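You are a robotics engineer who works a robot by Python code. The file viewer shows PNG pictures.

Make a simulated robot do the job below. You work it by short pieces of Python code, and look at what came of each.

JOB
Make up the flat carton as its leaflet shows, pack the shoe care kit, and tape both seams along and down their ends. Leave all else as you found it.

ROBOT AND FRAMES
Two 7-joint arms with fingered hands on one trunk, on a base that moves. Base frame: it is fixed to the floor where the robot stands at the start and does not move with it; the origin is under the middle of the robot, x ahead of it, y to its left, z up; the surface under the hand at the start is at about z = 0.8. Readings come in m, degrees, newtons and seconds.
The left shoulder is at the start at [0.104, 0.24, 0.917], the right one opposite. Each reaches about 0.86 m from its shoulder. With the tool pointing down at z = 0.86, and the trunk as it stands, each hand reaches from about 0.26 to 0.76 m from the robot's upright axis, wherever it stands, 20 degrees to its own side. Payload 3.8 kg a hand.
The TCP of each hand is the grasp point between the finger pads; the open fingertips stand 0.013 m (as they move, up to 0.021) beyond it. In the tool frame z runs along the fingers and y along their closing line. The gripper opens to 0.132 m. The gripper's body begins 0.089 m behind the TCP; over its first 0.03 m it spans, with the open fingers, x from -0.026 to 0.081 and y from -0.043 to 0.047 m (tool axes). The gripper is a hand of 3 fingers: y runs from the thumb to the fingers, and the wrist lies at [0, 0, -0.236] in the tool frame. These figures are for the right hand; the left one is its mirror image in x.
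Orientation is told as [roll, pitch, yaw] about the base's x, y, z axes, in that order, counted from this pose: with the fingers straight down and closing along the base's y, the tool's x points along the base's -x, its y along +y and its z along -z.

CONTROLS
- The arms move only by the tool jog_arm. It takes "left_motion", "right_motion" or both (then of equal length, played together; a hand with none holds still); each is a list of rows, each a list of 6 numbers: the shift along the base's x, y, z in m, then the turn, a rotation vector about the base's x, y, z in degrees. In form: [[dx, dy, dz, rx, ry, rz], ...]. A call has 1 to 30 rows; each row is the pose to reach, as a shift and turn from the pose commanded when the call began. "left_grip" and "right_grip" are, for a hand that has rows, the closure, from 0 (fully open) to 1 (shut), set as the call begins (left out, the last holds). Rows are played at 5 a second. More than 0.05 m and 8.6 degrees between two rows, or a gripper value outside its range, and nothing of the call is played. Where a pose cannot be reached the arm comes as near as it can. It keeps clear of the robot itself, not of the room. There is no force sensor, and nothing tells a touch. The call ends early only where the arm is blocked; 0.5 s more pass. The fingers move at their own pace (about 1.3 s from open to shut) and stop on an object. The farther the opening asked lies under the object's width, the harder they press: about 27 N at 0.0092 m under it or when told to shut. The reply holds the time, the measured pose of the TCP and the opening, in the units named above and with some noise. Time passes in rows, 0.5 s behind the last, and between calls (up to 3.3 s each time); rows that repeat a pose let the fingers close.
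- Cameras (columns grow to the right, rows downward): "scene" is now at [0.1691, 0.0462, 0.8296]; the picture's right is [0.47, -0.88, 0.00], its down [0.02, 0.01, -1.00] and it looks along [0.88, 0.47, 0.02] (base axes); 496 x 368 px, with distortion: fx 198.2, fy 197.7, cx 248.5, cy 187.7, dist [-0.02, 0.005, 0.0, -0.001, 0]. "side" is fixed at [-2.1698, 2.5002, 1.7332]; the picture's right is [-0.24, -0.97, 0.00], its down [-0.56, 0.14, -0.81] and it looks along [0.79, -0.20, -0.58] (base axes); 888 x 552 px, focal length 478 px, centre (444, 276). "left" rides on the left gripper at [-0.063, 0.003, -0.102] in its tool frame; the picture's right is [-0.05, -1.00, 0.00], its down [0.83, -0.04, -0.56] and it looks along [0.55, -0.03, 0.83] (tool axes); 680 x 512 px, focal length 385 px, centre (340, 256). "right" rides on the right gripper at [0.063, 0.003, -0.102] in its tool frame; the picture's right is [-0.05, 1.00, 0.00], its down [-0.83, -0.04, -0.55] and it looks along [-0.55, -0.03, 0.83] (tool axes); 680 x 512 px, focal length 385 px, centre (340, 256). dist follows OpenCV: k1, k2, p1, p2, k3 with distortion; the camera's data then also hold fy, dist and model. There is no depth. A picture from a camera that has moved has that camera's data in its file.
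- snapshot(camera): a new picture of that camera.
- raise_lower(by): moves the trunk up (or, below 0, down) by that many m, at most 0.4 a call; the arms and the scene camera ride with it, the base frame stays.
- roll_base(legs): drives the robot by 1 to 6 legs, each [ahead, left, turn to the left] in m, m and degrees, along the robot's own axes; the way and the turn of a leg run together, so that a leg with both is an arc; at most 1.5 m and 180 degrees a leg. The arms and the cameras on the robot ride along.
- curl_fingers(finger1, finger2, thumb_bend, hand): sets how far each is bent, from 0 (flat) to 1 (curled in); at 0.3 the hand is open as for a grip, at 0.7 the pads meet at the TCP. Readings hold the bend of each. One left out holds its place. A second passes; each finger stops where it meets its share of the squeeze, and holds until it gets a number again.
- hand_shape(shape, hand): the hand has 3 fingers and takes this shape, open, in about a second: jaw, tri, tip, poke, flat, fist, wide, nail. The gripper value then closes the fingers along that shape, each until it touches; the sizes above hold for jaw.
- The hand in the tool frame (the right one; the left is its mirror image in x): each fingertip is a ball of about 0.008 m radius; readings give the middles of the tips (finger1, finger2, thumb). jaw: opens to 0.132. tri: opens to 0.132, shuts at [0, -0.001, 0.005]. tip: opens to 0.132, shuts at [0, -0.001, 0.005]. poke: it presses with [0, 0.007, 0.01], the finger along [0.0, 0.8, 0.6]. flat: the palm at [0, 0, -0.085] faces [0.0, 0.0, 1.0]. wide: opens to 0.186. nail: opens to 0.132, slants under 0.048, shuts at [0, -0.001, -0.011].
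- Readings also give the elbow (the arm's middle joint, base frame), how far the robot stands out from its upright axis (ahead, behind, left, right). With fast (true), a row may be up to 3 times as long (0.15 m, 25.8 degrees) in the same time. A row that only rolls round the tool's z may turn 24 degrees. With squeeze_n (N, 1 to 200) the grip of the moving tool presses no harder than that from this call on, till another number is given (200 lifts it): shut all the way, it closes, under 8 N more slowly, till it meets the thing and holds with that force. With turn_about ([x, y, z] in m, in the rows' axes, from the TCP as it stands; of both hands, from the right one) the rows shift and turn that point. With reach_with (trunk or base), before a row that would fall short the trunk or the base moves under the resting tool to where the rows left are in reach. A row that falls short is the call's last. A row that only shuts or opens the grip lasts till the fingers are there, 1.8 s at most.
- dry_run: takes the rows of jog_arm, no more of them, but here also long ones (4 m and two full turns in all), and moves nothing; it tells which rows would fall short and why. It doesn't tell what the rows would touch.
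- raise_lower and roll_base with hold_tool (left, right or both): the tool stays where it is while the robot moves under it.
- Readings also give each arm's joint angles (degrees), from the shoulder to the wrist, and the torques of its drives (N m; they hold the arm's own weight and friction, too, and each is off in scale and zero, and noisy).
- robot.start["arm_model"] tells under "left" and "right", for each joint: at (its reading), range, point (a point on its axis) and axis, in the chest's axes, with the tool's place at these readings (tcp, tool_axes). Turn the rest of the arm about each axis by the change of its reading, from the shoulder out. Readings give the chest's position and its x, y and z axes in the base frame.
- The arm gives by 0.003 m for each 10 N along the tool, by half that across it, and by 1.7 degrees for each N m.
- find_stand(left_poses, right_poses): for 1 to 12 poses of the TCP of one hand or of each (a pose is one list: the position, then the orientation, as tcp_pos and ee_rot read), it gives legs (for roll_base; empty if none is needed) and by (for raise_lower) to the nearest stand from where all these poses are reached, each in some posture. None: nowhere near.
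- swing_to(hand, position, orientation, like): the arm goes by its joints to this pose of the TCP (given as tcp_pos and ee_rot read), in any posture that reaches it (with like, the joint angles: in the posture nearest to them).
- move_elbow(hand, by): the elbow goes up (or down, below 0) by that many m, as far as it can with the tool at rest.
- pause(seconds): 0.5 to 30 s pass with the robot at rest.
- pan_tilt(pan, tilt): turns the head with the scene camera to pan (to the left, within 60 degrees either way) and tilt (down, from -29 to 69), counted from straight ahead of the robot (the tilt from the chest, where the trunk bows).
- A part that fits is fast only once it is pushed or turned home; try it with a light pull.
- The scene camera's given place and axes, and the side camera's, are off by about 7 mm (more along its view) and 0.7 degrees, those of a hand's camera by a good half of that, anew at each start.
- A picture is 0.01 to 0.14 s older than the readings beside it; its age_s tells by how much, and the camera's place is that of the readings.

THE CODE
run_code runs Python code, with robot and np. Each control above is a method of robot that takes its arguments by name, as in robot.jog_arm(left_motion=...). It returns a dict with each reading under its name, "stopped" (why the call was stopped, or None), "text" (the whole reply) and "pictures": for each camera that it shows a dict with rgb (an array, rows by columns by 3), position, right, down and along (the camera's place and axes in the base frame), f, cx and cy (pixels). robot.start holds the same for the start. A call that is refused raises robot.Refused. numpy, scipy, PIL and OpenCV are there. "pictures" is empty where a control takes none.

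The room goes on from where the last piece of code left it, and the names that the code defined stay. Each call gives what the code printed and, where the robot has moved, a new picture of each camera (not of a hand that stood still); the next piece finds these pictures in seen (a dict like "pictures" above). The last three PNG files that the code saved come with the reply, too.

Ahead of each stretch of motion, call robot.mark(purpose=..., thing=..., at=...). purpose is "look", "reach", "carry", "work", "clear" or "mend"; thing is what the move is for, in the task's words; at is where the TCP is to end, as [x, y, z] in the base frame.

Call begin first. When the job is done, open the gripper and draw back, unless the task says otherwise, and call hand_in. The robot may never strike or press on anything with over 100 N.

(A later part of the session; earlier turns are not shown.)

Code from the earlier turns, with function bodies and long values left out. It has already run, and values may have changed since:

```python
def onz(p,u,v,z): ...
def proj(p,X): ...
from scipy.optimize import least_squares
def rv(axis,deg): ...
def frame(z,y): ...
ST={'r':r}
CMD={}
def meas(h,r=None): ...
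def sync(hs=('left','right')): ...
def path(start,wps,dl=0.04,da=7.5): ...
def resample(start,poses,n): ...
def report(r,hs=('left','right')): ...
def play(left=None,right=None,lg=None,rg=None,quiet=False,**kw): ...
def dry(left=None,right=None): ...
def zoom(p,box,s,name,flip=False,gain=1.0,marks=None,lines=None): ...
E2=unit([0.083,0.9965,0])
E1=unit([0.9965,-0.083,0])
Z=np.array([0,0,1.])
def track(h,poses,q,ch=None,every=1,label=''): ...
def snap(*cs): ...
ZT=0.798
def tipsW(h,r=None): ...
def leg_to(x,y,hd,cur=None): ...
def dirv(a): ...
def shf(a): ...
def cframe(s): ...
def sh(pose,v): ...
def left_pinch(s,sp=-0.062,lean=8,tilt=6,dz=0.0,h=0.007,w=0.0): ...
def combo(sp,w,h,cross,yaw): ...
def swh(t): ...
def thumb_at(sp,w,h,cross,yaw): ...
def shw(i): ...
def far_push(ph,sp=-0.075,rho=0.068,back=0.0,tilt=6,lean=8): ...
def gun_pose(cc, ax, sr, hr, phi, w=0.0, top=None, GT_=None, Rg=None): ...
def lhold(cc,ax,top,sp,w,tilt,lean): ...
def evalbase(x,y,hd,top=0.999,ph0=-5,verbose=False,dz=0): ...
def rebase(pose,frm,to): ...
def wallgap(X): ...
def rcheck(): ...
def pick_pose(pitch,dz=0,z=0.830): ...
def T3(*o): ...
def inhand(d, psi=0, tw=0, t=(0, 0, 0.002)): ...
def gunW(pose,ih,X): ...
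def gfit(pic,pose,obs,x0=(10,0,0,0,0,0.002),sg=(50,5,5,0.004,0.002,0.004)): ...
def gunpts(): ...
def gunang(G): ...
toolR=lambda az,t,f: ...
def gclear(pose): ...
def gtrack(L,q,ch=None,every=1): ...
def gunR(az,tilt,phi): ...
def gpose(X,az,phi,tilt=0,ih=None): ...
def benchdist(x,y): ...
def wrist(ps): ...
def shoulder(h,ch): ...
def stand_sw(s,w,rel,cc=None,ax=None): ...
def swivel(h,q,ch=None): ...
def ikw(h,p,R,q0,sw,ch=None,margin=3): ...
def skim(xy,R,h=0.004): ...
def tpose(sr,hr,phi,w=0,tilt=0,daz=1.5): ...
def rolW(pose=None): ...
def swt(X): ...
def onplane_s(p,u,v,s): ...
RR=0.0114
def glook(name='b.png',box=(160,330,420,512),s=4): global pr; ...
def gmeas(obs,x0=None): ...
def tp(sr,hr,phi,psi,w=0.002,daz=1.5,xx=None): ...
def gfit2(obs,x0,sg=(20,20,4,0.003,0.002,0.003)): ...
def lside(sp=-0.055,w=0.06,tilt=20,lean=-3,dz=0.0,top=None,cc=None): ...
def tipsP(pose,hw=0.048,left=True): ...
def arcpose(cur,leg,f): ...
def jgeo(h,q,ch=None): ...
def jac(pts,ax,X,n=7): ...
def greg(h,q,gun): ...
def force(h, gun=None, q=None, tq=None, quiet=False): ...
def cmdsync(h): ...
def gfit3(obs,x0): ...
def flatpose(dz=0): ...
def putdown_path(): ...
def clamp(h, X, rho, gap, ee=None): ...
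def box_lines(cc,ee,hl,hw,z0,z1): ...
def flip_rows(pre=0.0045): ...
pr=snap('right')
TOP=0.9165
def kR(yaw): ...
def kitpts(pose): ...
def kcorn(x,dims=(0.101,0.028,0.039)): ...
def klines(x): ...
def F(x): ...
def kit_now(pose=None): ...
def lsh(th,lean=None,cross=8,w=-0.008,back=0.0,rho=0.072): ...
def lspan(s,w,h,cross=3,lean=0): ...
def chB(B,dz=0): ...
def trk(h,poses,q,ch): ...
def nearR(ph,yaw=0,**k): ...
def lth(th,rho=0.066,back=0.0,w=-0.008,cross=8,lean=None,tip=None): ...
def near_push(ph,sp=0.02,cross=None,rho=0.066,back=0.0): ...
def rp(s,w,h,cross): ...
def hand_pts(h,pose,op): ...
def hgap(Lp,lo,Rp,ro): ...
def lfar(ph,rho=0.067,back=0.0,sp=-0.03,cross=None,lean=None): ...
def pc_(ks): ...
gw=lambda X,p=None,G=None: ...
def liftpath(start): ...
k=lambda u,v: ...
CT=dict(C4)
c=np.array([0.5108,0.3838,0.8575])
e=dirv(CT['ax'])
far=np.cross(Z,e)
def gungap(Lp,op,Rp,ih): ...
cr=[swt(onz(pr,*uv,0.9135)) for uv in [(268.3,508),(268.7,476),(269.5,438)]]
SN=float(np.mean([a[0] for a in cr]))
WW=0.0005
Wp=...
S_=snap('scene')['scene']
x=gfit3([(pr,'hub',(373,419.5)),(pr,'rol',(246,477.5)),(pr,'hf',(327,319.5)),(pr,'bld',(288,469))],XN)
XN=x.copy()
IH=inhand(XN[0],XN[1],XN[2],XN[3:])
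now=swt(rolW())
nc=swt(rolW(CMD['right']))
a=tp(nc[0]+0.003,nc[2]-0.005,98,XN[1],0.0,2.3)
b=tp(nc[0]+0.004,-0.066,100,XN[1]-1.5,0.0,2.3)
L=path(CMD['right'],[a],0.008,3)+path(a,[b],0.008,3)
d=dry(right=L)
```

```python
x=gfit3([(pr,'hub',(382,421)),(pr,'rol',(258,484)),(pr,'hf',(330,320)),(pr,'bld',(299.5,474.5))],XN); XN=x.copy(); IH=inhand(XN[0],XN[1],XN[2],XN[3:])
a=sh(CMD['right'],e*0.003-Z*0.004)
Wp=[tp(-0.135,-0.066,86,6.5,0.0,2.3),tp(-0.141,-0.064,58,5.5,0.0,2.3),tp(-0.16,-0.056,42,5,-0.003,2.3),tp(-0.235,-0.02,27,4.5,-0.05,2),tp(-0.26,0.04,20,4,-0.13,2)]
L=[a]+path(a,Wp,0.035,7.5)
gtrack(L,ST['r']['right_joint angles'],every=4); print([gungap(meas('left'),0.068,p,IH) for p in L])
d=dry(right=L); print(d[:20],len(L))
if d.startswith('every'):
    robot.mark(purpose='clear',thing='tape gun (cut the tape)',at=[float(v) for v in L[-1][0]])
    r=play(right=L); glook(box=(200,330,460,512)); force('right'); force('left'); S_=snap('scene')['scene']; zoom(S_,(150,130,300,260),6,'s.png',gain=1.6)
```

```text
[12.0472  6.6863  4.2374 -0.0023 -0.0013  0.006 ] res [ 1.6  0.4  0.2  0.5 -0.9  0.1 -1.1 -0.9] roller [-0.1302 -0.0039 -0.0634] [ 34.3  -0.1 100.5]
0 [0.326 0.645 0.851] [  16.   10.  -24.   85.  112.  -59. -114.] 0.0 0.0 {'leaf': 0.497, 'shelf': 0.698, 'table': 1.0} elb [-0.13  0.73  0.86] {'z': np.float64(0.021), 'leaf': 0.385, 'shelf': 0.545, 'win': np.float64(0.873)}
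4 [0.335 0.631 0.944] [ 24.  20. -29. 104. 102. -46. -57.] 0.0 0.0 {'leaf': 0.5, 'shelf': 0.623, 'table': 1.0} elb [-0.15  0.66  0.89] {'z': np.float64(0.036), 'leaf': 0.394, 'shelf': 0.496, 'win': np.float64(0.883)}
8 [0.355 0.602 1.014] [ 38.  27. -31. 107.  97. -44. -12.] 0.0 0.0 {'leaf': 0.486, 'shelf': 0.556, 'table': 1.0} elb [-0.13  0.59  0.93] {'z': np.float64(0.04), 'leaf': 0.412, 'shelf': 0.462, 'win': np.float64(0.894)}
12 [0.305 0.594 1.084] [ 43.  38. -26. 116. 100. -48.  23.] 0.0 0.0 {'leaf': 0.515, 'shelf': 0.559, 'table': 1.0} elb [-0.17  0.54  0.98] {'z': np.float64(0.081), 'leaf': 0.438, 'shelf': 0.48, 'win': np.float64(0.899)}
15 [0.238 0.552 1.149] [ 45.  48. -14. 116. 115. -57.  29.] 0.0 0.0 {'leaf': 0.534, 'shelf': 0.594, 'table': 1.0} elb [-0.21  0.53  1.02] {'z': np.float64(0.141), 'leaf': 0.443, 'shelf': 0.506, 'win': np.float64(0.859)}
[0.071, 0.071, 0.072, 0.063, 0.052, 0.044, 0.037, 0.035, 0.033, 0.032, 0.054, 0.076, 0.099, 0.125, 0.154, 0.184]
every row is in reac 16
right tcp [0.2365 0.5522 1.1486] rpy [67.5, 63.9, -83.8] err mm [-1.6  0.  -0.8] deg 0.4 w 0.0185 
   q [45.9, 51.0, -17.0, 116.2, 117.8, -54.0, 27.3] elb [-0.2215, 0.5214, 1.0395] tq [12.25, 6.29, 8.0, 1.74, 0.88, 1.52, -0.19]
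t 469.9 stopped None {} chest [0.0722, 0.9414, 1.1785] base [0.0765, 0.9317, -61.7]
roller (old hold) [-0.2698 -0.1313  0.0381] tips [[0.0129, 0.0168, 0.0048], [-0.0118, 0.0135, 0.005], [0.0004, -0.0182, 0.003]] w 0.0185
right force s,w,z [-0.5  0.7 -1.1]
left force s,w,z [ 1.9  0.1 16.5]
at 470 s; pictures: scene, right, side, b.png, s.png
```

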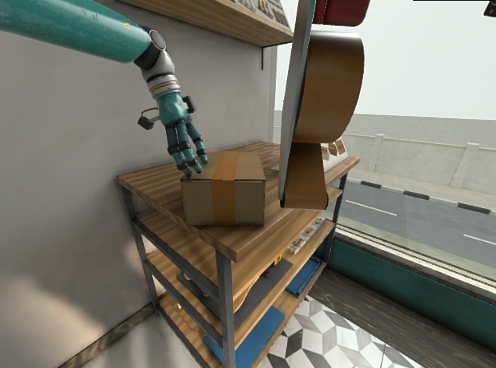

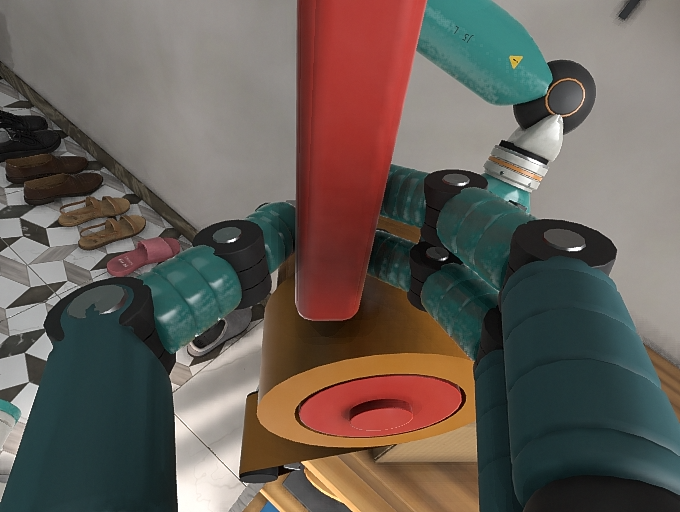

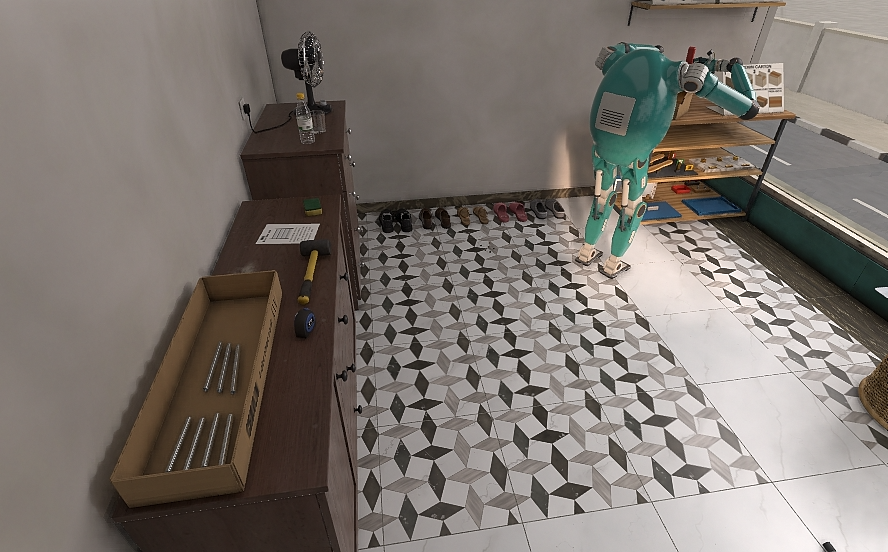

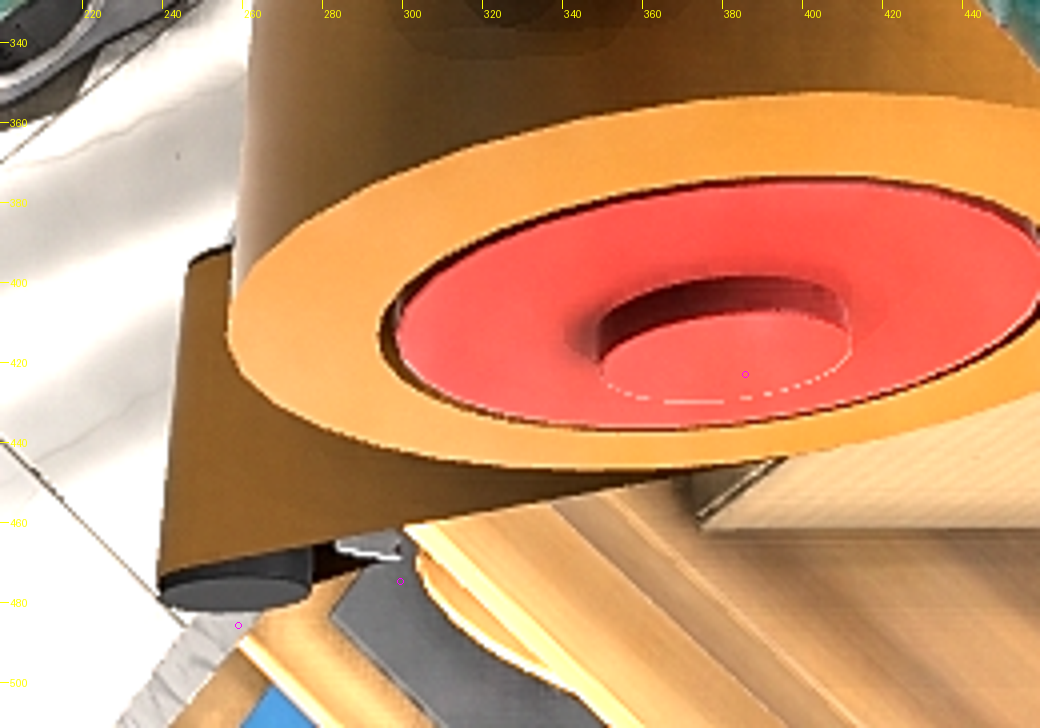

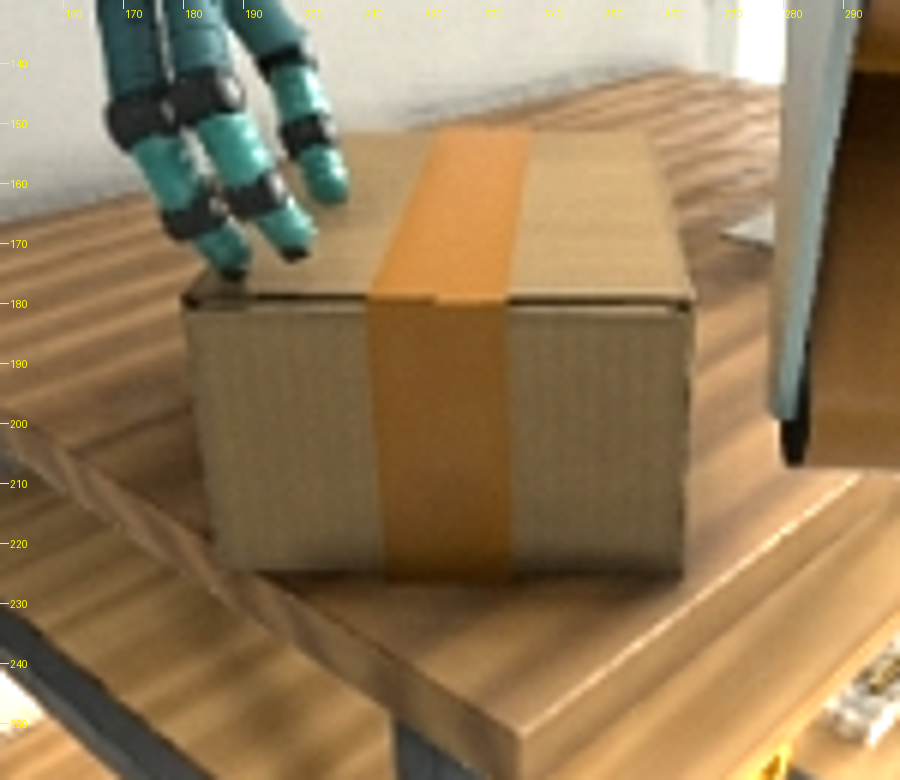

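```python
x=gfit3([(pr,'hub',(381,418.5)),(pr,'rol',(258,477.5)),(pr,'hf',(329,320.5)),(pr,'bld',(299,468.5))],XN); XN=x.copy(); IH=inhand(XN[0],XN[1],XN[2],XN[3:])
def boxfit(obs,x0,hl=0.1225,hw=0.0865):
    def F(x):
        ee=dirv(x[2]); ff=np.cross(Z,ee); return np.concatenate([proj(p,np.r_[x[:2],z]+ee*a*hl+ff*b*hw)-np.array(uv) for p,(a,b,z),uv in obs])
    o=least_squares(F,x0,x_scale=[.001,.001,1],loss='soft_l1'); print(np.round(o.x,4),np.round(o.fun,1)); return o.x
bx=boxfit([(S_,(-1,1,0.9145),(180,179.8)),(S_,(-1,-1,0.9145),(265,180.3)),(S_,(-1,1,ZT),(185.3,224.7)),(S_,(-1,-1,ZT),(263.5,225.6)),(S_,(1,-1,TOP),(256.3,151.3)),(S_,(1,0,TOP),(230.5,151))],[c[0],c[1],CT['ax']])
cc=np.r_[bx[:2],TOP]; ee=dirv(bx[2]); print(swt(cc))
Rg=frame(-Z,-np.cross(Z,ee)); STEP=0.12
hov=(cc+Z*0.045-e*STEP,Rg)
Ll=[sh(CMD['left'],Z*0.022)]; Ll+=path(Ll[0],[hov],0.03,8.3)
Lr=resample(CMD['right'],[sh(CMD['right'],-e*0.025-far*0.02)],len(Ll))
print([gungap(a,0.186,b,IH) for a,b in zip(Ll,Lr)])
d=dry(left=Ll,right=Lr); print(d[:20],len(Ll))
cur=ST['r']['robot x, y, heading']; TS=(cur[0]+STEP*e[0],cur[1]+STEP*e[1],cur[2]); chS=chB(TS); print(benchdist(*TS[:2]))
ql=trk('left',Ll,ST['r']['left_joint angles'],None)[1]; print(np.round(ql))
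g=(cc-Z*0.0225,Rg); _=track('left',[g]+[(g[0]+e*0.02*a_/180,rv(Z,-a_)@Rg) for a_ in range(20,186,20)],ql,chS,every=3)
if d.startswith('every'):
    robot.mark(purpose='reach',thing='carton',at=[float(v) for v in g[0]])
    r=play(left=Ll[:1],quiet=True); r=play(left=Ll[1:],right=Lr[1:],lg=0.0,quiet=True)
    r=robot.roll_base(legs=[leg_to(*TS)]); ST['r']=r; sync(); report(r); print(r['left_fingertips'],[swt(t) for t in tipsW('left')])
    Lc=snap('left')['left']; zoom(Lc,(0,0,680,512),1.5,'a.png',gain=1.4,lines=box_lines(cc,ee,0.1225,0.0865,TOP-0.001,TOP))
```

```text
[13.2827  6.8101  3.7712 -0.0024 -0.0021  0.0064] res [ 1.5  0.5  0.2  0.3 -0.4 -0.1 -1.1 -0.8] roller [-0.2707 -0.1266  0.0376] [35.6 -1.3 17.3]
[  0.523    0.3799 -52.5402] [-0.2 -0.6 -0.1 -1.2  1.3  2.2 -0.7  0.8  0.9 -0.9 -0.6 -0.7]
[0.0099 0.0081 0.    ]
[0.168, 0.152, 0.137, 0.124, 0.114, 0.106, 0.101, 0.097, 0.092, 0.09, 0.093, 0.098, 0.105]
every row is in reac 13
0.3823457917867086
[104.  39. -95.  64. -71.  78. 143.]
 0 [ 99.  37. -97.  63. -74.  72. 143.] 0.0 0.0 {'leaf': 0.267, 'shelf': 0.228, 'table': 0.147} elb [0.57 0.66 1.21]
 3 [ 97.  36. -93.  60. -77.  75.  82.] 0.0 0.0 {'leaf': 0.261, 'shelf': 0.231, 'table': 0.147} elb [0.57 0.66 1.2 ]
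 6 [ 95.  34. -90.  57. -79.  76.  20.] 0.0 0.0 {'leaf': 0.256, 'shelf': 0.234, 'table': 0.147} elb [0.57 0.66 1.19]
 9 [ 94.  33. -87.  54. -81.  78. -41.] 0.0 0.0 {'leaf': 0.229, 'shelf': 0.237, 'table': 0.147} elb [0.56 0.66 1.19]
left tcp [0.5225 0.3813 0.9624] rpy [0.1, 0.0, 127.2] err mm [0. 0. 0.] deg 0.0 w 0.1851 
   q [103.6, 39.8, -93.9, 64.9, -72.5, 78.5, 142.8] elb [0.5749, 0.6726, 1.2472] tq [23.43, 3.18, 7.67, -1.99, -0.04, -0.16, 0.04]
right tcp [0.2724 0.4638 1.1494] rpy [67.6, 64.0, -84.0] err mm [0. 0. 0.] deg 0.0 w 0.0183 
   q [41.2, 53.9, -12.7, 120.2, 120.2, -54.7, 27.2] elb [-0.1814, 0.434, 1.0354] tq [11.46, 7.33, 7.42, 1.86, 0.76, 1.61, -0.15]
t 476.7 stopped None {} chest [0.1362, 0.8405, 1.18] base [0.1405, 0.8299, -61.9]
[[-0.012, 0.1015, -0.0114], [0.012, 0.1019, -0.013], [-0.0005, -0.1017, -0.0162]] [array([ 0.0038, -0.0936,  0.0575]), array([ 0.0277, -0.0923,  0.0591]), array([0.0007, 0.1099, 0.0619])]
at 477 s; pictures: scene, right, left, side, a.png
```

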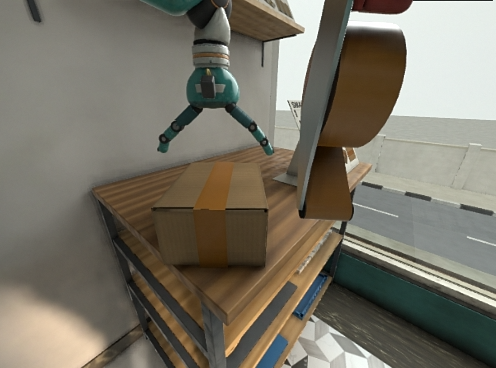

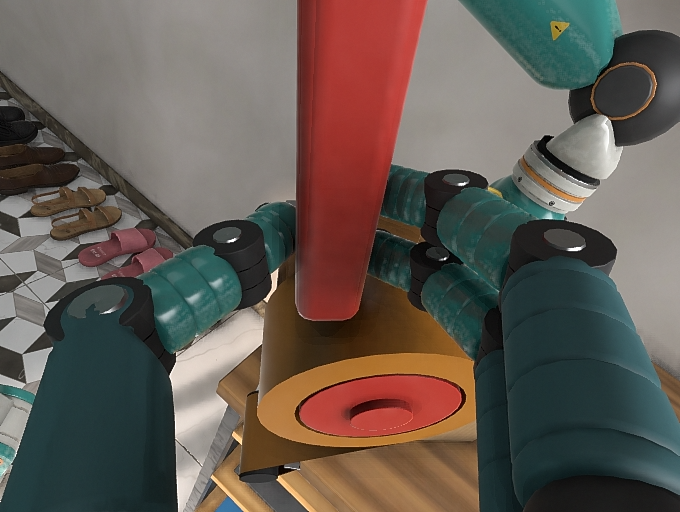

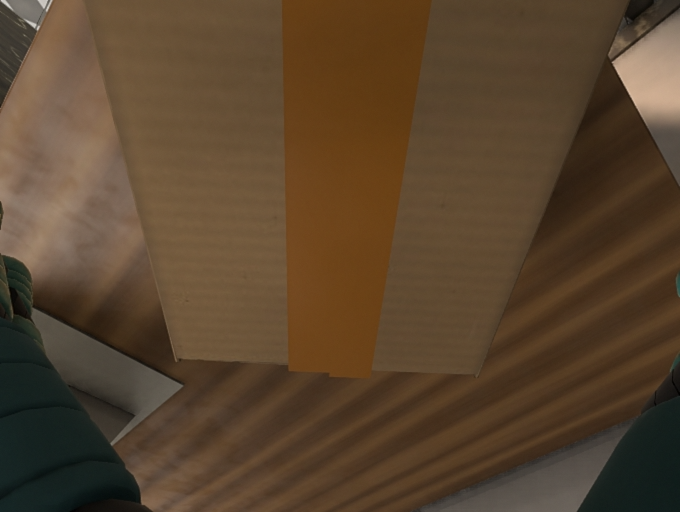

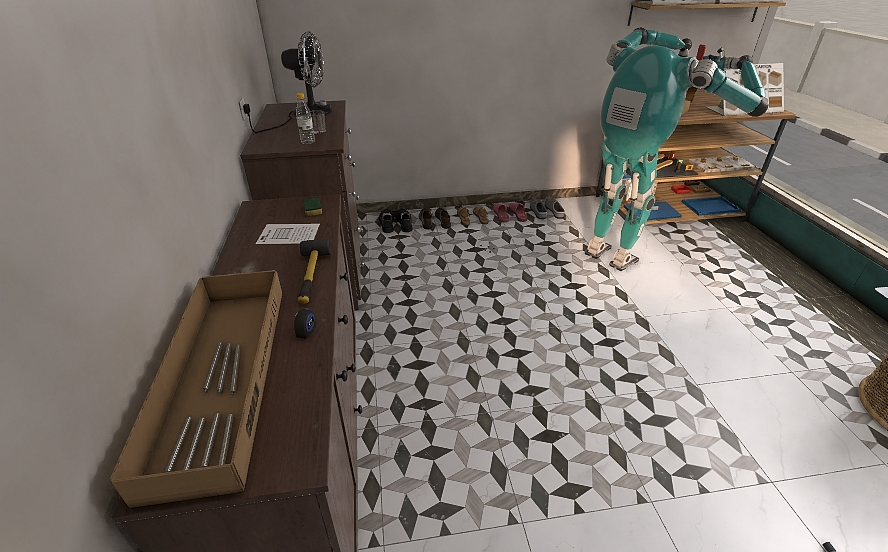

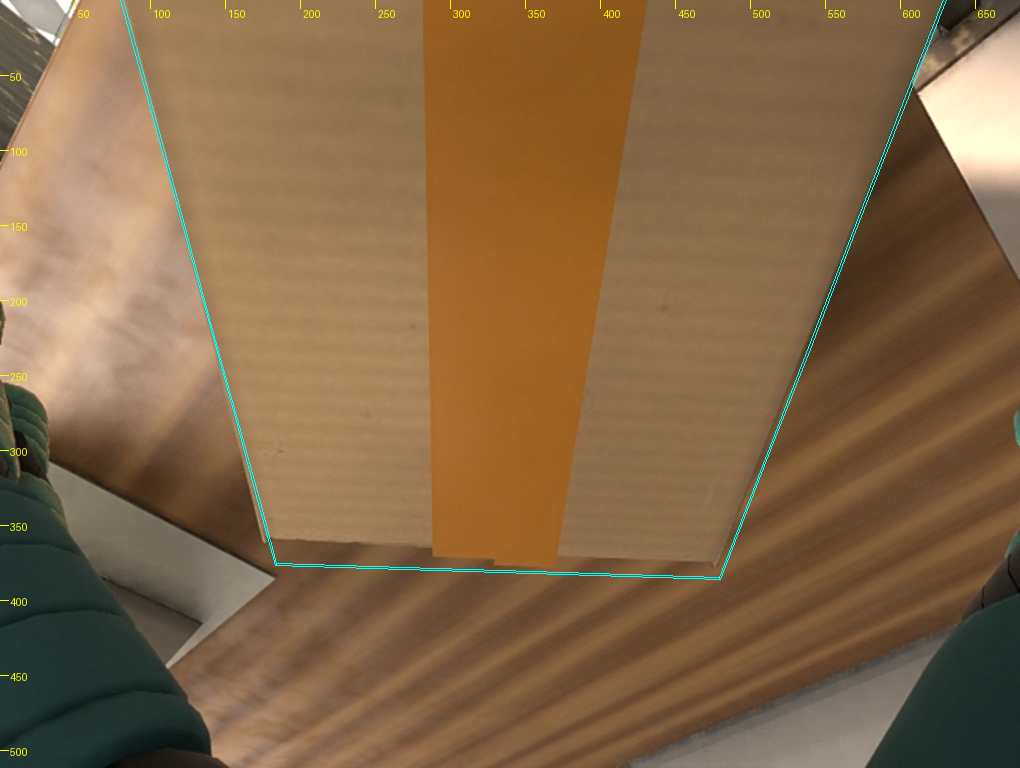

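```python
pts={nm:onz(Lc,*uv,TOP) for nm,uv in dict(n0=(82,3),n1=(175,358),f0=(627,3),f1=(478,374),t0=(282,2),t1=(431,2),t2=(288,370),t3=(372,374)).items()}
m0=(pts['t0']+pts['t1'])/2; m1=(pts['t2']+pts['t3'])/2; axn=np.degrees(np.arctan2((m1-m0)[1],(m1-m0)[0])); ee=dirv(axn); ff=np.cross(Z,ee)
cc=cc+ff*(((m0+m1)/2-cc)@ff)-ee*0.002; print(axn,cc,[round((v-cc)@ff,4) for v in pts.values()])
Rg=frame(-Z,-ff); g=(cc-Z*0.0225,Rg)
L=path(CMD['left'],[sh(g,Z*0.035),g],0.016,4)
r=play(left=L); force('left')
if not ST['bad']:
    r=play(left=[g],lg=0.25,squeeze_n=16); print(r['left_fingertips'],[swt(t) for t in tipsW('left')]); force('left')
    dv=-E2*0.022+E1*0.003; ang_=[6,14,22.5,31,39.5,48,56.5,65,73.5,82,90.5,99,107.5,116,124.5,133,141.5,150,158.5,167,175,182]
    rows=[[float(v) for v in dv*a_/182]+[0,0,-float(a_)] for a_ in ang_]
    d=robot.dry_run(left_motion=rows)['text']; print(d[:200])
```

```text
-53.349079778613394 [0.5215 0.3814 0.9165] [np.float64(-0.0866), np.float64(-0.0865), np.float64(0.0853), np.float64(0.0847), np.float64(-0.0235), np.float64(0.0235), np.float64(-0.024), np.float64(0.024)]
left tcp [0.5211 0.3808 0.8947] rpy [0.2, 0.1, 126.6] err mm [-0.4 -0.6  0.7] deg 0.2 w 0.1854 
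   q [97.9, 36.9, -95.5, 63.4, -75.4, 72.6, 142.4] elb [0.5712, 0.6677, 1.2106] tq [22.22, 3.67, 6.67, -1.17, -0.18, 0.07, 0.03]
t 478.4 stopped None {} chest [0.1377, 0.8411, 1.1795] base [0.1406, 0.8298, -62.0]
left force s,w,z [ 0.1 -0.  -3. ]
left tcp [0.5222 0.3818 0.8941] rpy [0.2, 0.1, 126.7] err mm [0.7 0.4 0.1] deg 0.2 w 0.1802 
   q [97.9, 37.0, -95.5, 63.5, -75.4, 72.7, 142.4] elb [0.573, 0.6662, 1.2115] tq [21.78, 3.27, 6.82, -1.09, -0.11, 0.0, 0.04]
t 479.2 stopped None {} chest [0.1378, 0.8411, 1.1794] base [0.1406, 0.8298, -61.9]
[[-0.0122, 0.1019, -0.0131], [0.0121, 0.1015, -0.0119], [0.0005, -0.0965, -0.0106]] [array([ 0.0021, -0.094 , -0.009 ]), array([ 0.0263, -0.092 , -0.0101]), array([ 0.0023,  0.1048, -0.0121])]
left force s,w,z [ 0.1  0.5 -2.4]
every row is in reach
left fingertips at the last pose, as now bent (base frame): [[0.614, 0.408, 0.907], [0.6, 0.427, 0.906], [0.444, 0.305, 0.905]]
at 479 s; pictures: scene, left, side
```

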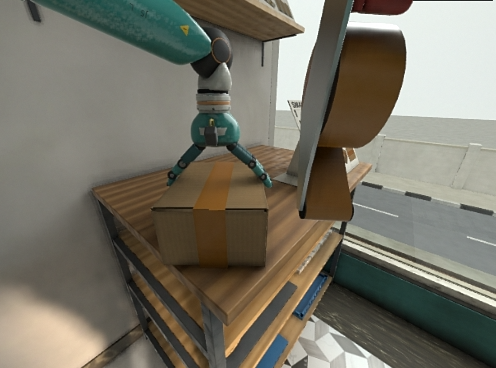

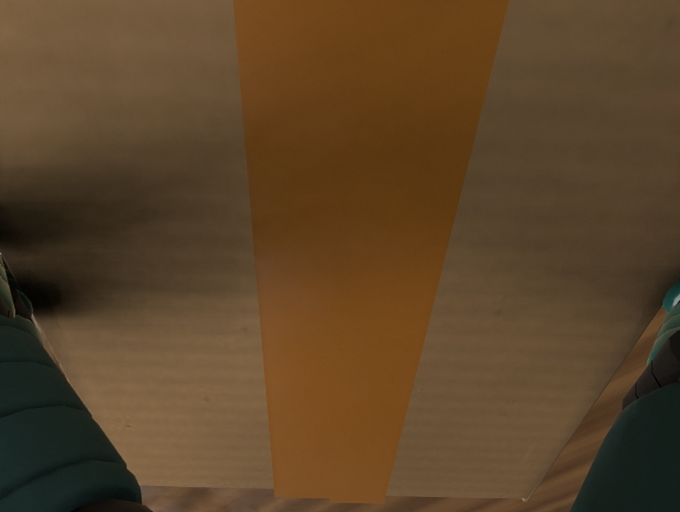

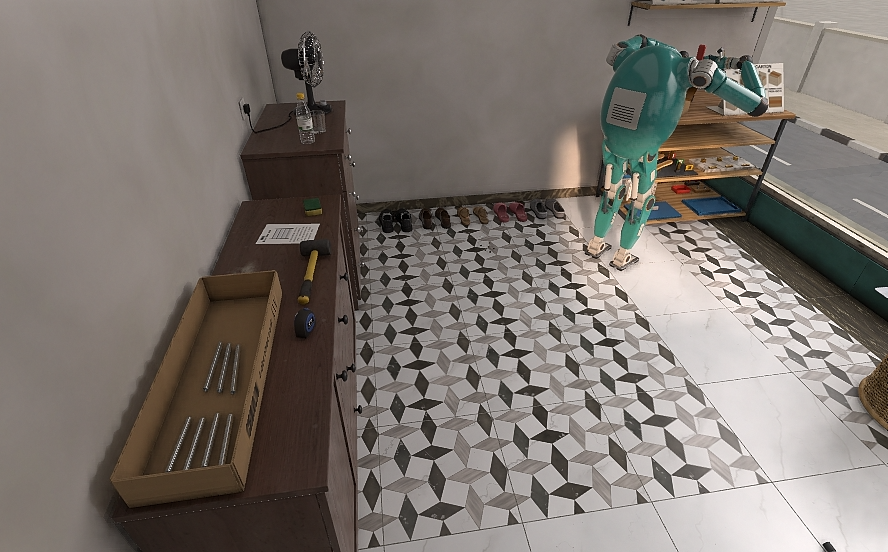

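```python
p_,R_=CMD['left']
robot.mark(purpose='work',thing='carton (turn it round)',at=[float(v) for v in p_+dv])
r=robot.jog_arm(left_motion=rows); ST['r']=r; CMD['left']=(p_+dv,rv(Z,-182)@R_); report(r,['left']); print(r['left_fingertips']); force('left')
P=snap('left','scene'); Lc=P['left']; S_=P['scene']
cn=cc+dv; en=dirv(axn-2)
zoom(Lc,(0,0,680,512),1.5,'a.png',gain=1.4,lines=box_lines(cn,en,0.1225,0.024,TOP-0.0001,TOP)); zoom(S_,(120,130,300,290),5.5,'s.png',gain=1.5,lines=box_lines(cn,en,0.1225,0.0865,ZT,TOP))
```

```text
left tcp [0.5231 0.3597 0.8944] rpy [0.3, 0.3, -54.7] err mm [0.4 0.5 0.4] deg 0.8 w 0.1811 
   q [93.8, 31.4, -85.5, 52.8, -82.3, 79.4, -43.1] elb [0.5533, 0.6527, 1.1817] tq [22.3, 2.87, 6.5, 0.39, -0.18, -0.43, -0.4]
t 483.9 stopped None {} chest [0.1378, 0.8411, 1.1794] base [0.1406, 0.8298, -61.9]
[[-0.011, 0.1025, -0.0124], [0.0121, 0.1015, -0.0119], [-0.0001, -0.0974, -0.0111]]
left force s,w,z [-1.3  1.8 -1.3]
at 484 s; pictures: scene, left, side, a.png, s.png
```

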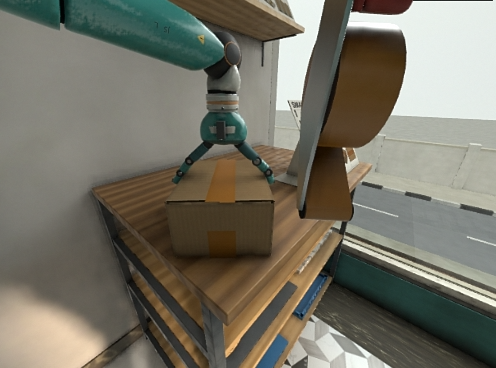

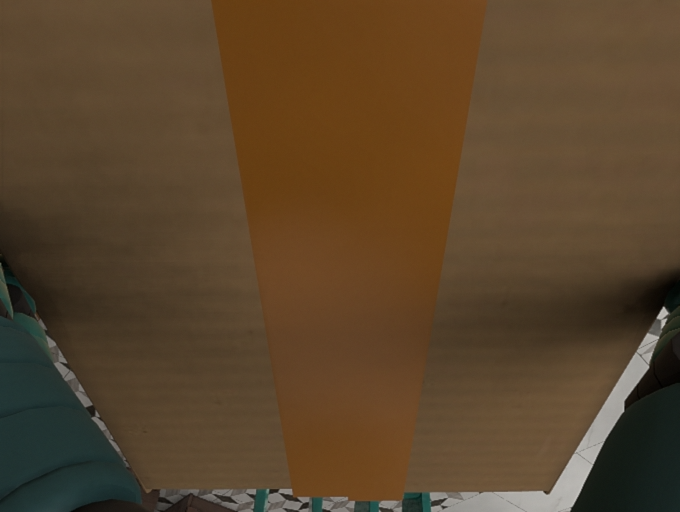

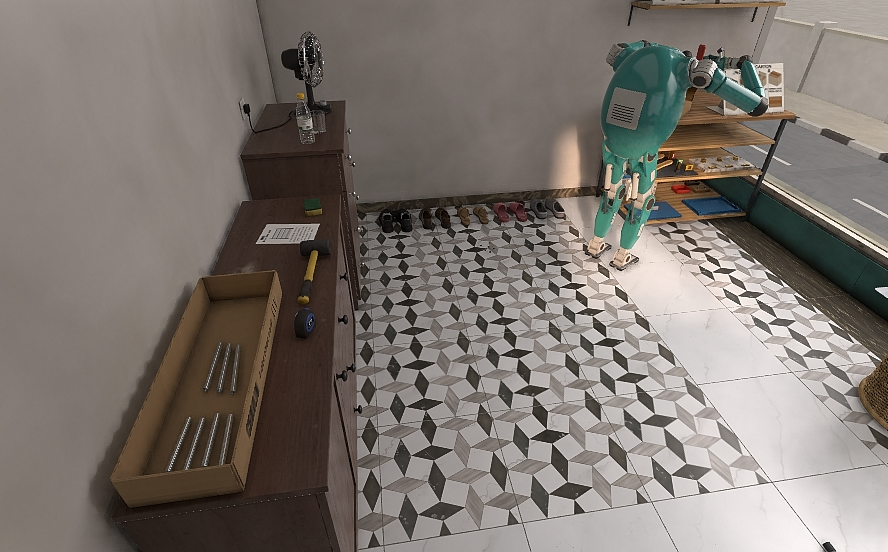

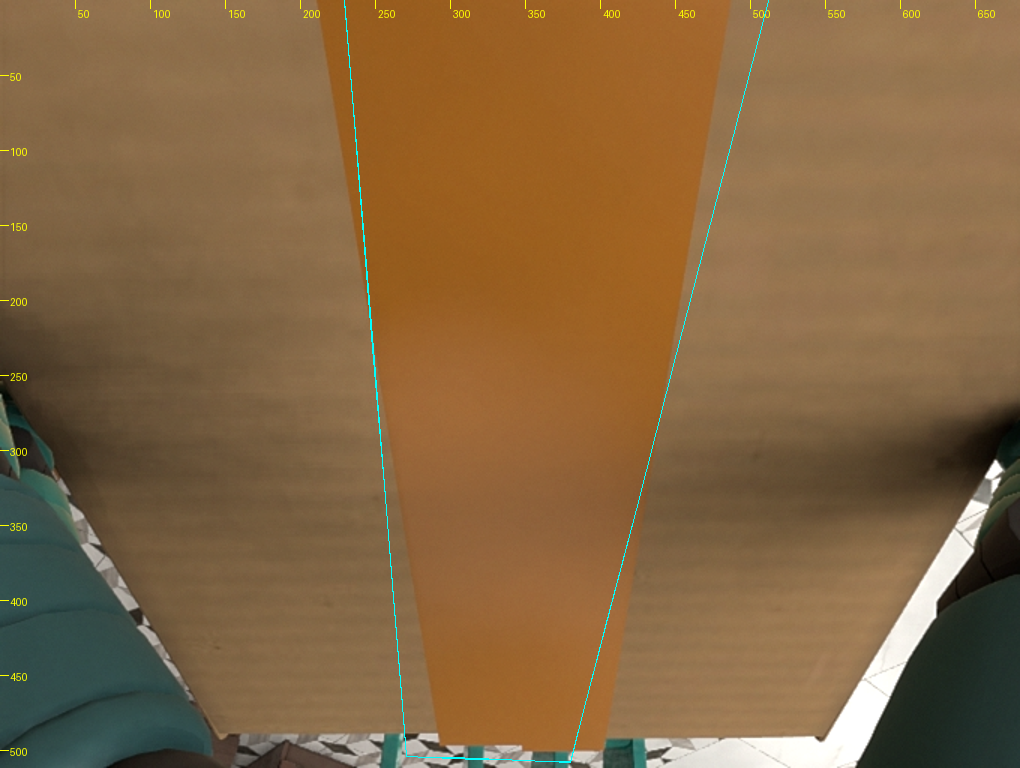

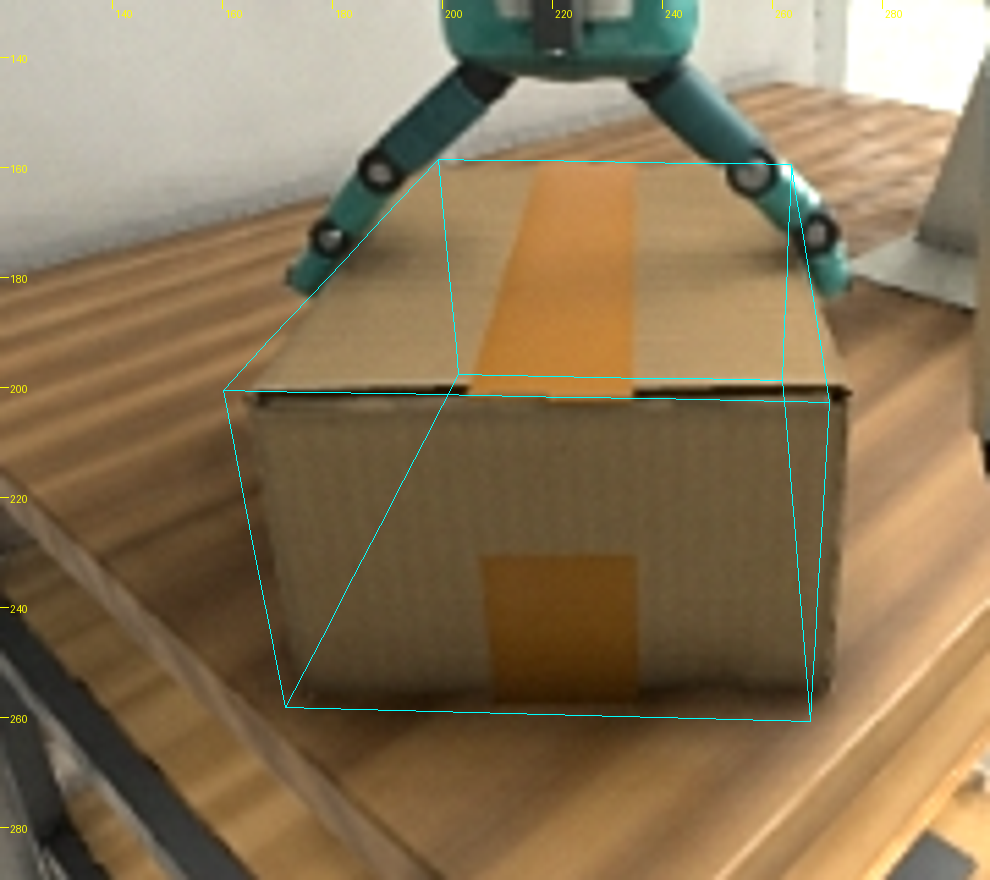

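```python
pts={nm:onz(Lc,*uv,TOP+0.0005) for nm,uv in dict(t0=(212,2),t1=(487,2),t2=(292,495),t3=(404,499)).items()}
m0=(pts['t0']+pts['t1'])/2; m1=(pts['t2']+pts['t3'])/2; axn=float(np.degrees(np.arctan2((m0-m1)[1],(m0-m1)[0]))); print(axn)
e=dirv(axn); far=np.cross(Z,e); c=np.r_[(m1+e*0.1195)[:2],0.8575]; CT['ax']=axn; print(c,cn)
T2=stand_sw(-0.69,-0.06,-7); cur=ST['r']['robot x, y, heading']; print(T2,leg_to(*T2))
LS=lside(sp=-0.06,w=0.066,lean=-3,dz=-0.007)
up1=sh(CMD['left'],Z*0.02); up2=sh(CMD['left'],Z*0.055)
hov=rebase(sh(LS,Z*0.035),T2,cur); print(swt(hov[0]))
L2=path(up2,[hov],0.03,8.3); d=dry(left=[up1,up2]+L2); print(d[:100],len(L2))
print(trk('left',[up1,up2]+L2,ST['r']['left_joint angles'],None),[round(hand_pts('left',p,0.186-min(0.118,0.028*i))[0][:,2].min()-TOP,3) for i,p in enumerate(L2)])
if d.startswith('every'):
    robot.mark(purpose='clear',thing='carton',at=[float(v) for v in up2[0]])
    r=play(left=[CMD['left'],up1,up2],lg=0.0,quiet=True)
    robot.mark(purpose='reach',thing='carton',at=[float(v) for v in LS[0]])
    r=play(left=L2,lg=0.635,squeeze_n=200,quiet=True)
    r=robot.roll_base(legs=[leg_to(*T2)]); ST['r']=r; sync(); report(r)
    P=snap('left','scene'); Lc=P['left']; S_=P['scene']; glook(box=(200,330,460,512))
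    zoom(Lc,(0,0,680,512),1.5,'a.png',gain=1.4,lines=box_lines(c,e,0.1225,0.024,TOP-0.0001,TOP)+box_lines(c,e,0.1225,0.0865,TOP-0.0001,TOP)); zoom(S_,(150,120,300,250),6,'s.png',gain=1.5,lines=box_lines(c,e,0.1225,0.0865,ZT,TOP))
```

```text
-51.14743385827437
[0.5259 0.3535 0.8575] [0.5227 0.3592 0.9165]
(0.046, 0.853, -58.1) [-0.06740414239492425, -0.07033889407141046, 3.799999999999997]
[0.0244 0.0831 0.0425]
every row is in reach
left fingertips at the last pose, as now bent (base frame): [[0.562, 0.481, 0. 12
({'err': 0, 'leaf': 0.217, 'shelf': 0.133, 'jm': 30}, array([ 91.2162,  48.4801, -79.5437,  52.7954, -64.0698,  78.0386,  26.5683])) [np.float64(0.026), np.float64(0.026), np.float64(0.026), np.float64(0.027), np.float64(0.028), np.float64(0.029), np.float64(0.029), np.float64(0.03), np.float64(0.031), np.float64(0.032), np.float64(0.034), np.float64(0.035)]
left tcp [0.542  0.4399 0.959 ] rpy [2.7, 20.0, 38.8] err mm [0. 0. 0.] deg 0.0 w 0.0671 
   q [92.1, 48.9, -80.5, 52.8, -63.2, 77.7, 26.3] elb [0.5365, 0.7689, 1.2014] tq [24.08, 3.62, 7.85, -0.41, 0.17, -0.16, 0.05]
right tcp [0.2041 0.4951 1.1492] rpy [67.5, 64.0, -80.3] err mm [0. 0. 0.] deg 0.0 w 0.0183 
   q [41.5, 54.2, -12.4, 120.5, 120.2, -54.6, 27.5] elb [-0.2472, 0.4379, 1.0343] tq [11.8, 7.01, 7.36, 1.93, 0.84, 1.57, -0.15]
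t 490.1 stopped None {} chest [0.0431, 0.8626, 1.1782] base [0.0494, 0.8503, -58.0]
roller (old hold) [-0.2919 -0.1513  0.0382] tips [[0.0129, 0.0168, 0.0048], [-0.0118, 0.0135, 0.005], [0.0004, -0.0182, 0.003]] w 0.0183
at 490 s; pictures: scene, right, left, side, b.png, a.png, s.png
```

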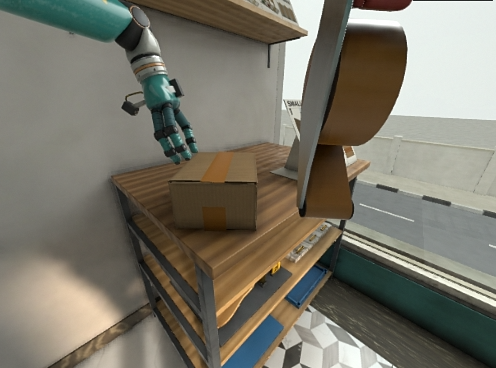

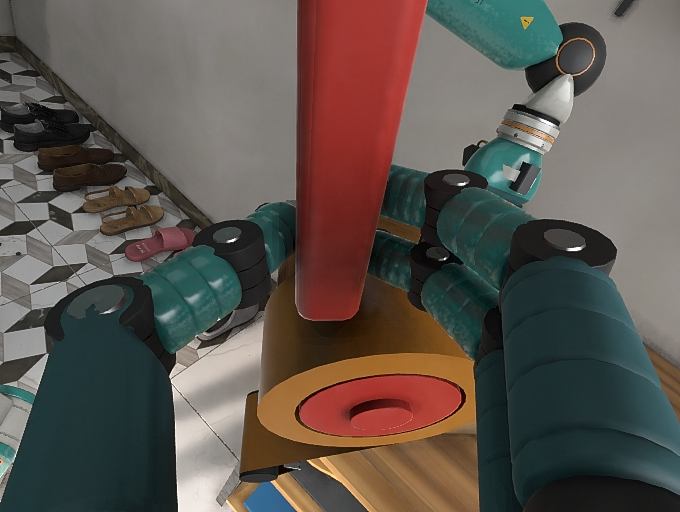

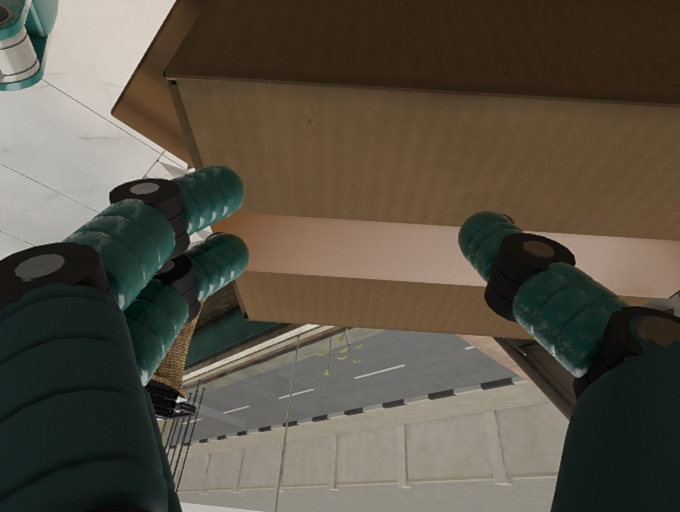

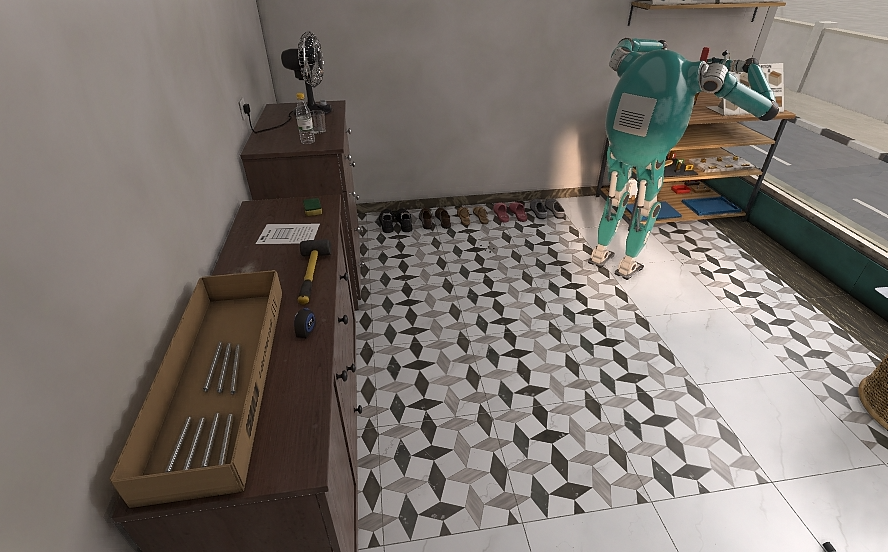

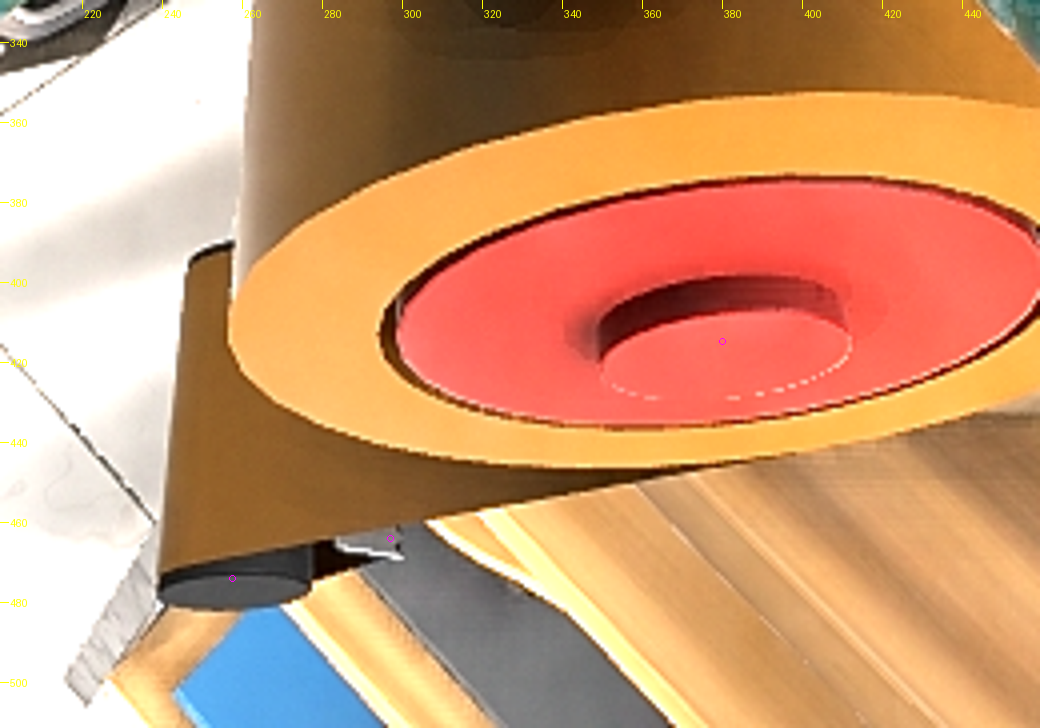

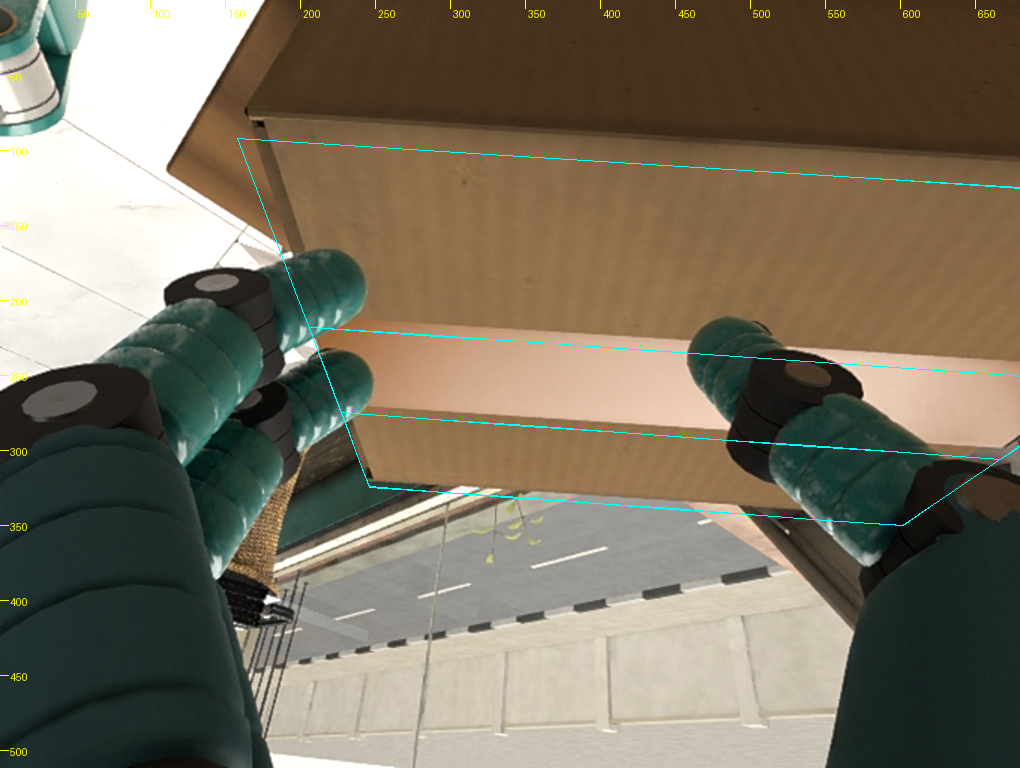

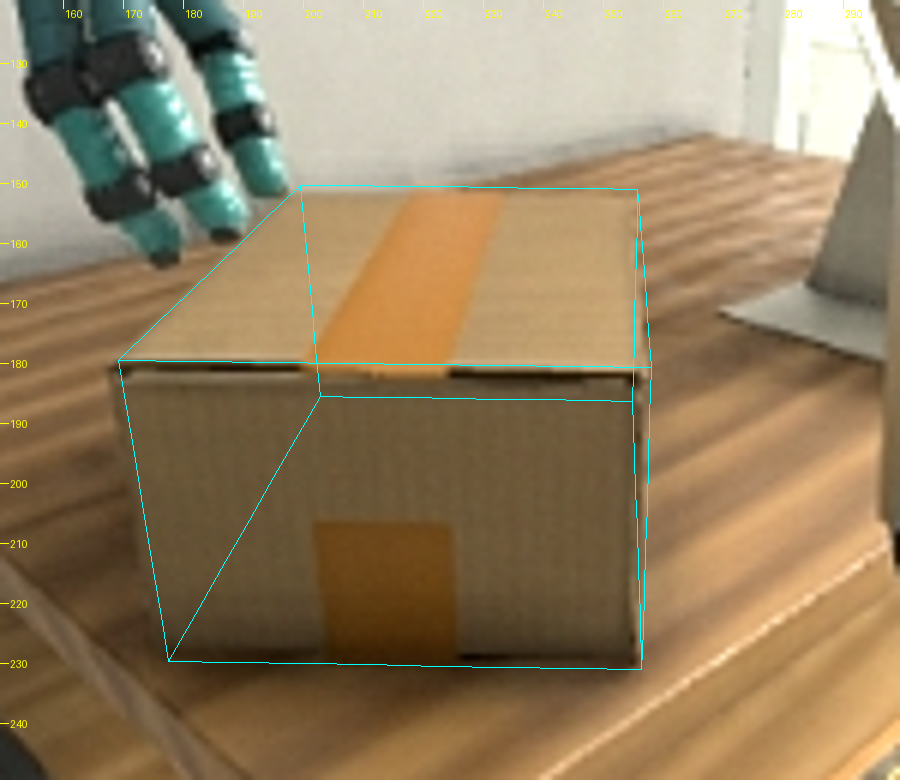

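```python
q_={nm:swt(onz(Lc,*uv,TOP)) for nm,uv in dict(far0=(166,77),far1=(678,104),tf0=(245,214),tf1=(678,240),tn0=(250,272),tn1=(480,285),n0=(248,321),n1=(515,339)).items()}; print(q_)
c=c+far*0.003; CT['ax']+=0.5; e=dirv(CT['ax']); far=np.cross(Z,e)
x=gfit3([(pr,'hub',(381,418)),(pr,'rol',(258,477.5)),(pr,'hf',(329,320.5)),(pr,'bld',(299.5,468.5))],XN); XN=x.copy(); IH=inhand(XN[0],XN[1],XN[2],XN[3:])
LS=lside(sp=-0.058,w=0.065,lean=-3,dz=-0.009)
Lr=path(CMD['right'],[tp(-0.14,0.04,16,6.7,-0.012,1.0),tp(-0.094,0.025,13,6.5,0.001,1.0)],0.035,5)+[tp(-0.092,0.014,13,6.5,0.001,1),tp(-0.093,0.0045,13,6.3,0.001,1),tp(-0.099,0.004,14,6.2,0.001,1),tp(-0.106,0.004,15,6.2,0.001,1)]
Ll=path(CMD['left'],[sh(LS,Z*0.014),LS],0.007); Ll+=[LS]*(len(Lr)-len(Ll))
print([gungap(a,0.068,b,IH) for a,b in zip(Ll,Lr)])
d=dry(left=Ll,right=Lr); print(d[:20],len(Lr))
if d.startswith('every'):
    robot.mark(purpose='work',thing='tape down the other end',at=[float(v) for v in Lr[-1][0]])
    r=play(left=Ll,right=Lr); glook(box=(200,330,460,512)); force('right'); force('left'); print([swt(t) for t in tipsW('left')])
```

```text
{'far0': array([-0.1179,  0.0919,  0.    ]), 'far1': array([0.0433, 0.0936, 0.    ]), 'tf0': array([-0.1033,  0.0285,  0.    ]), 'tf1': array([0.0889, 0.0308, 0.    ]), 'tn0': array([-0.1088, -0.0194,  0.    ]), 'tn1': array([ 0.0171, -0.0162,  0.    ]), 'n0': array([-0.1201, -0.0811,  0.    ]), 'n1': array([ 0.0606, -0.079 ,  0.    ])}
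[12.9072  6.6987  3.8072 -0.003  -0.0016  0.0057] res [ 0.8  0.3  0.8  0.5 -0.6 -0.6 -1.3 -0.7] roller [-0.2923 -0.1539  0.038 ] [39.  -1.  17.3]
[0.188, 0.162, 0.137, 0.115, 0.094, 0.068, 0.04, 0.027, 0.015, 0.016, 0.015, 0.015, 0.015]
every row is in reac 13
left tcp [0.5418 0.4415 0.9306] rpy [2.9, 20.1, 39.5] err mm [0.  0.  8.6] deg 0.2 w 0.0679 
   q [89.6, 47.8, -80.7, 52.1, -63.8, 75.5, 25.6] elb [0.5359, 0.7692, 1.185] tq [9.82, 0.32, -0.09, 1.72, -0.62, -0.26, 0.03]
right tcp [0.4477 0.4456 1.1212] rpy [63.4, 65.6, -82.8] err mm [-1.8  0.7  5.1] deg 0.6 w 0.0183 
   q [72.0, 22.9, -31.1, 69.1, 112.1, -57.8, 12.4] elb [-0.0107, 0.4254, 1.0703] tq [13.99, 4.71, 2.97, 2.69, -0.21, -0.18, 0.1]
t 493.1 stopped None {} chest [0.0425, 0.8651, 1.1779] base [0.0492, 0.8503, -58.0]
roller (old hold) [-0.1075  0.0011  0.0092] tips [[0.0129, 0.0168, 0.0048], [-0.012, 0.0147, 0.0055], [0.0004, -0.0182, 0.003]] w 0.0183
right force s,w,z [0.1 0.6 8.3]
left force s,w,z [-1.1  3.8 21.5]
[array([-0.0997,  0.0746,  0.0068]), array([-0.0999,  0.0521,  0.0153]), array([-0.0154,  0.0631,  0.0082])]
at 493 s; pictures: scene, right, left, side, b.png
```

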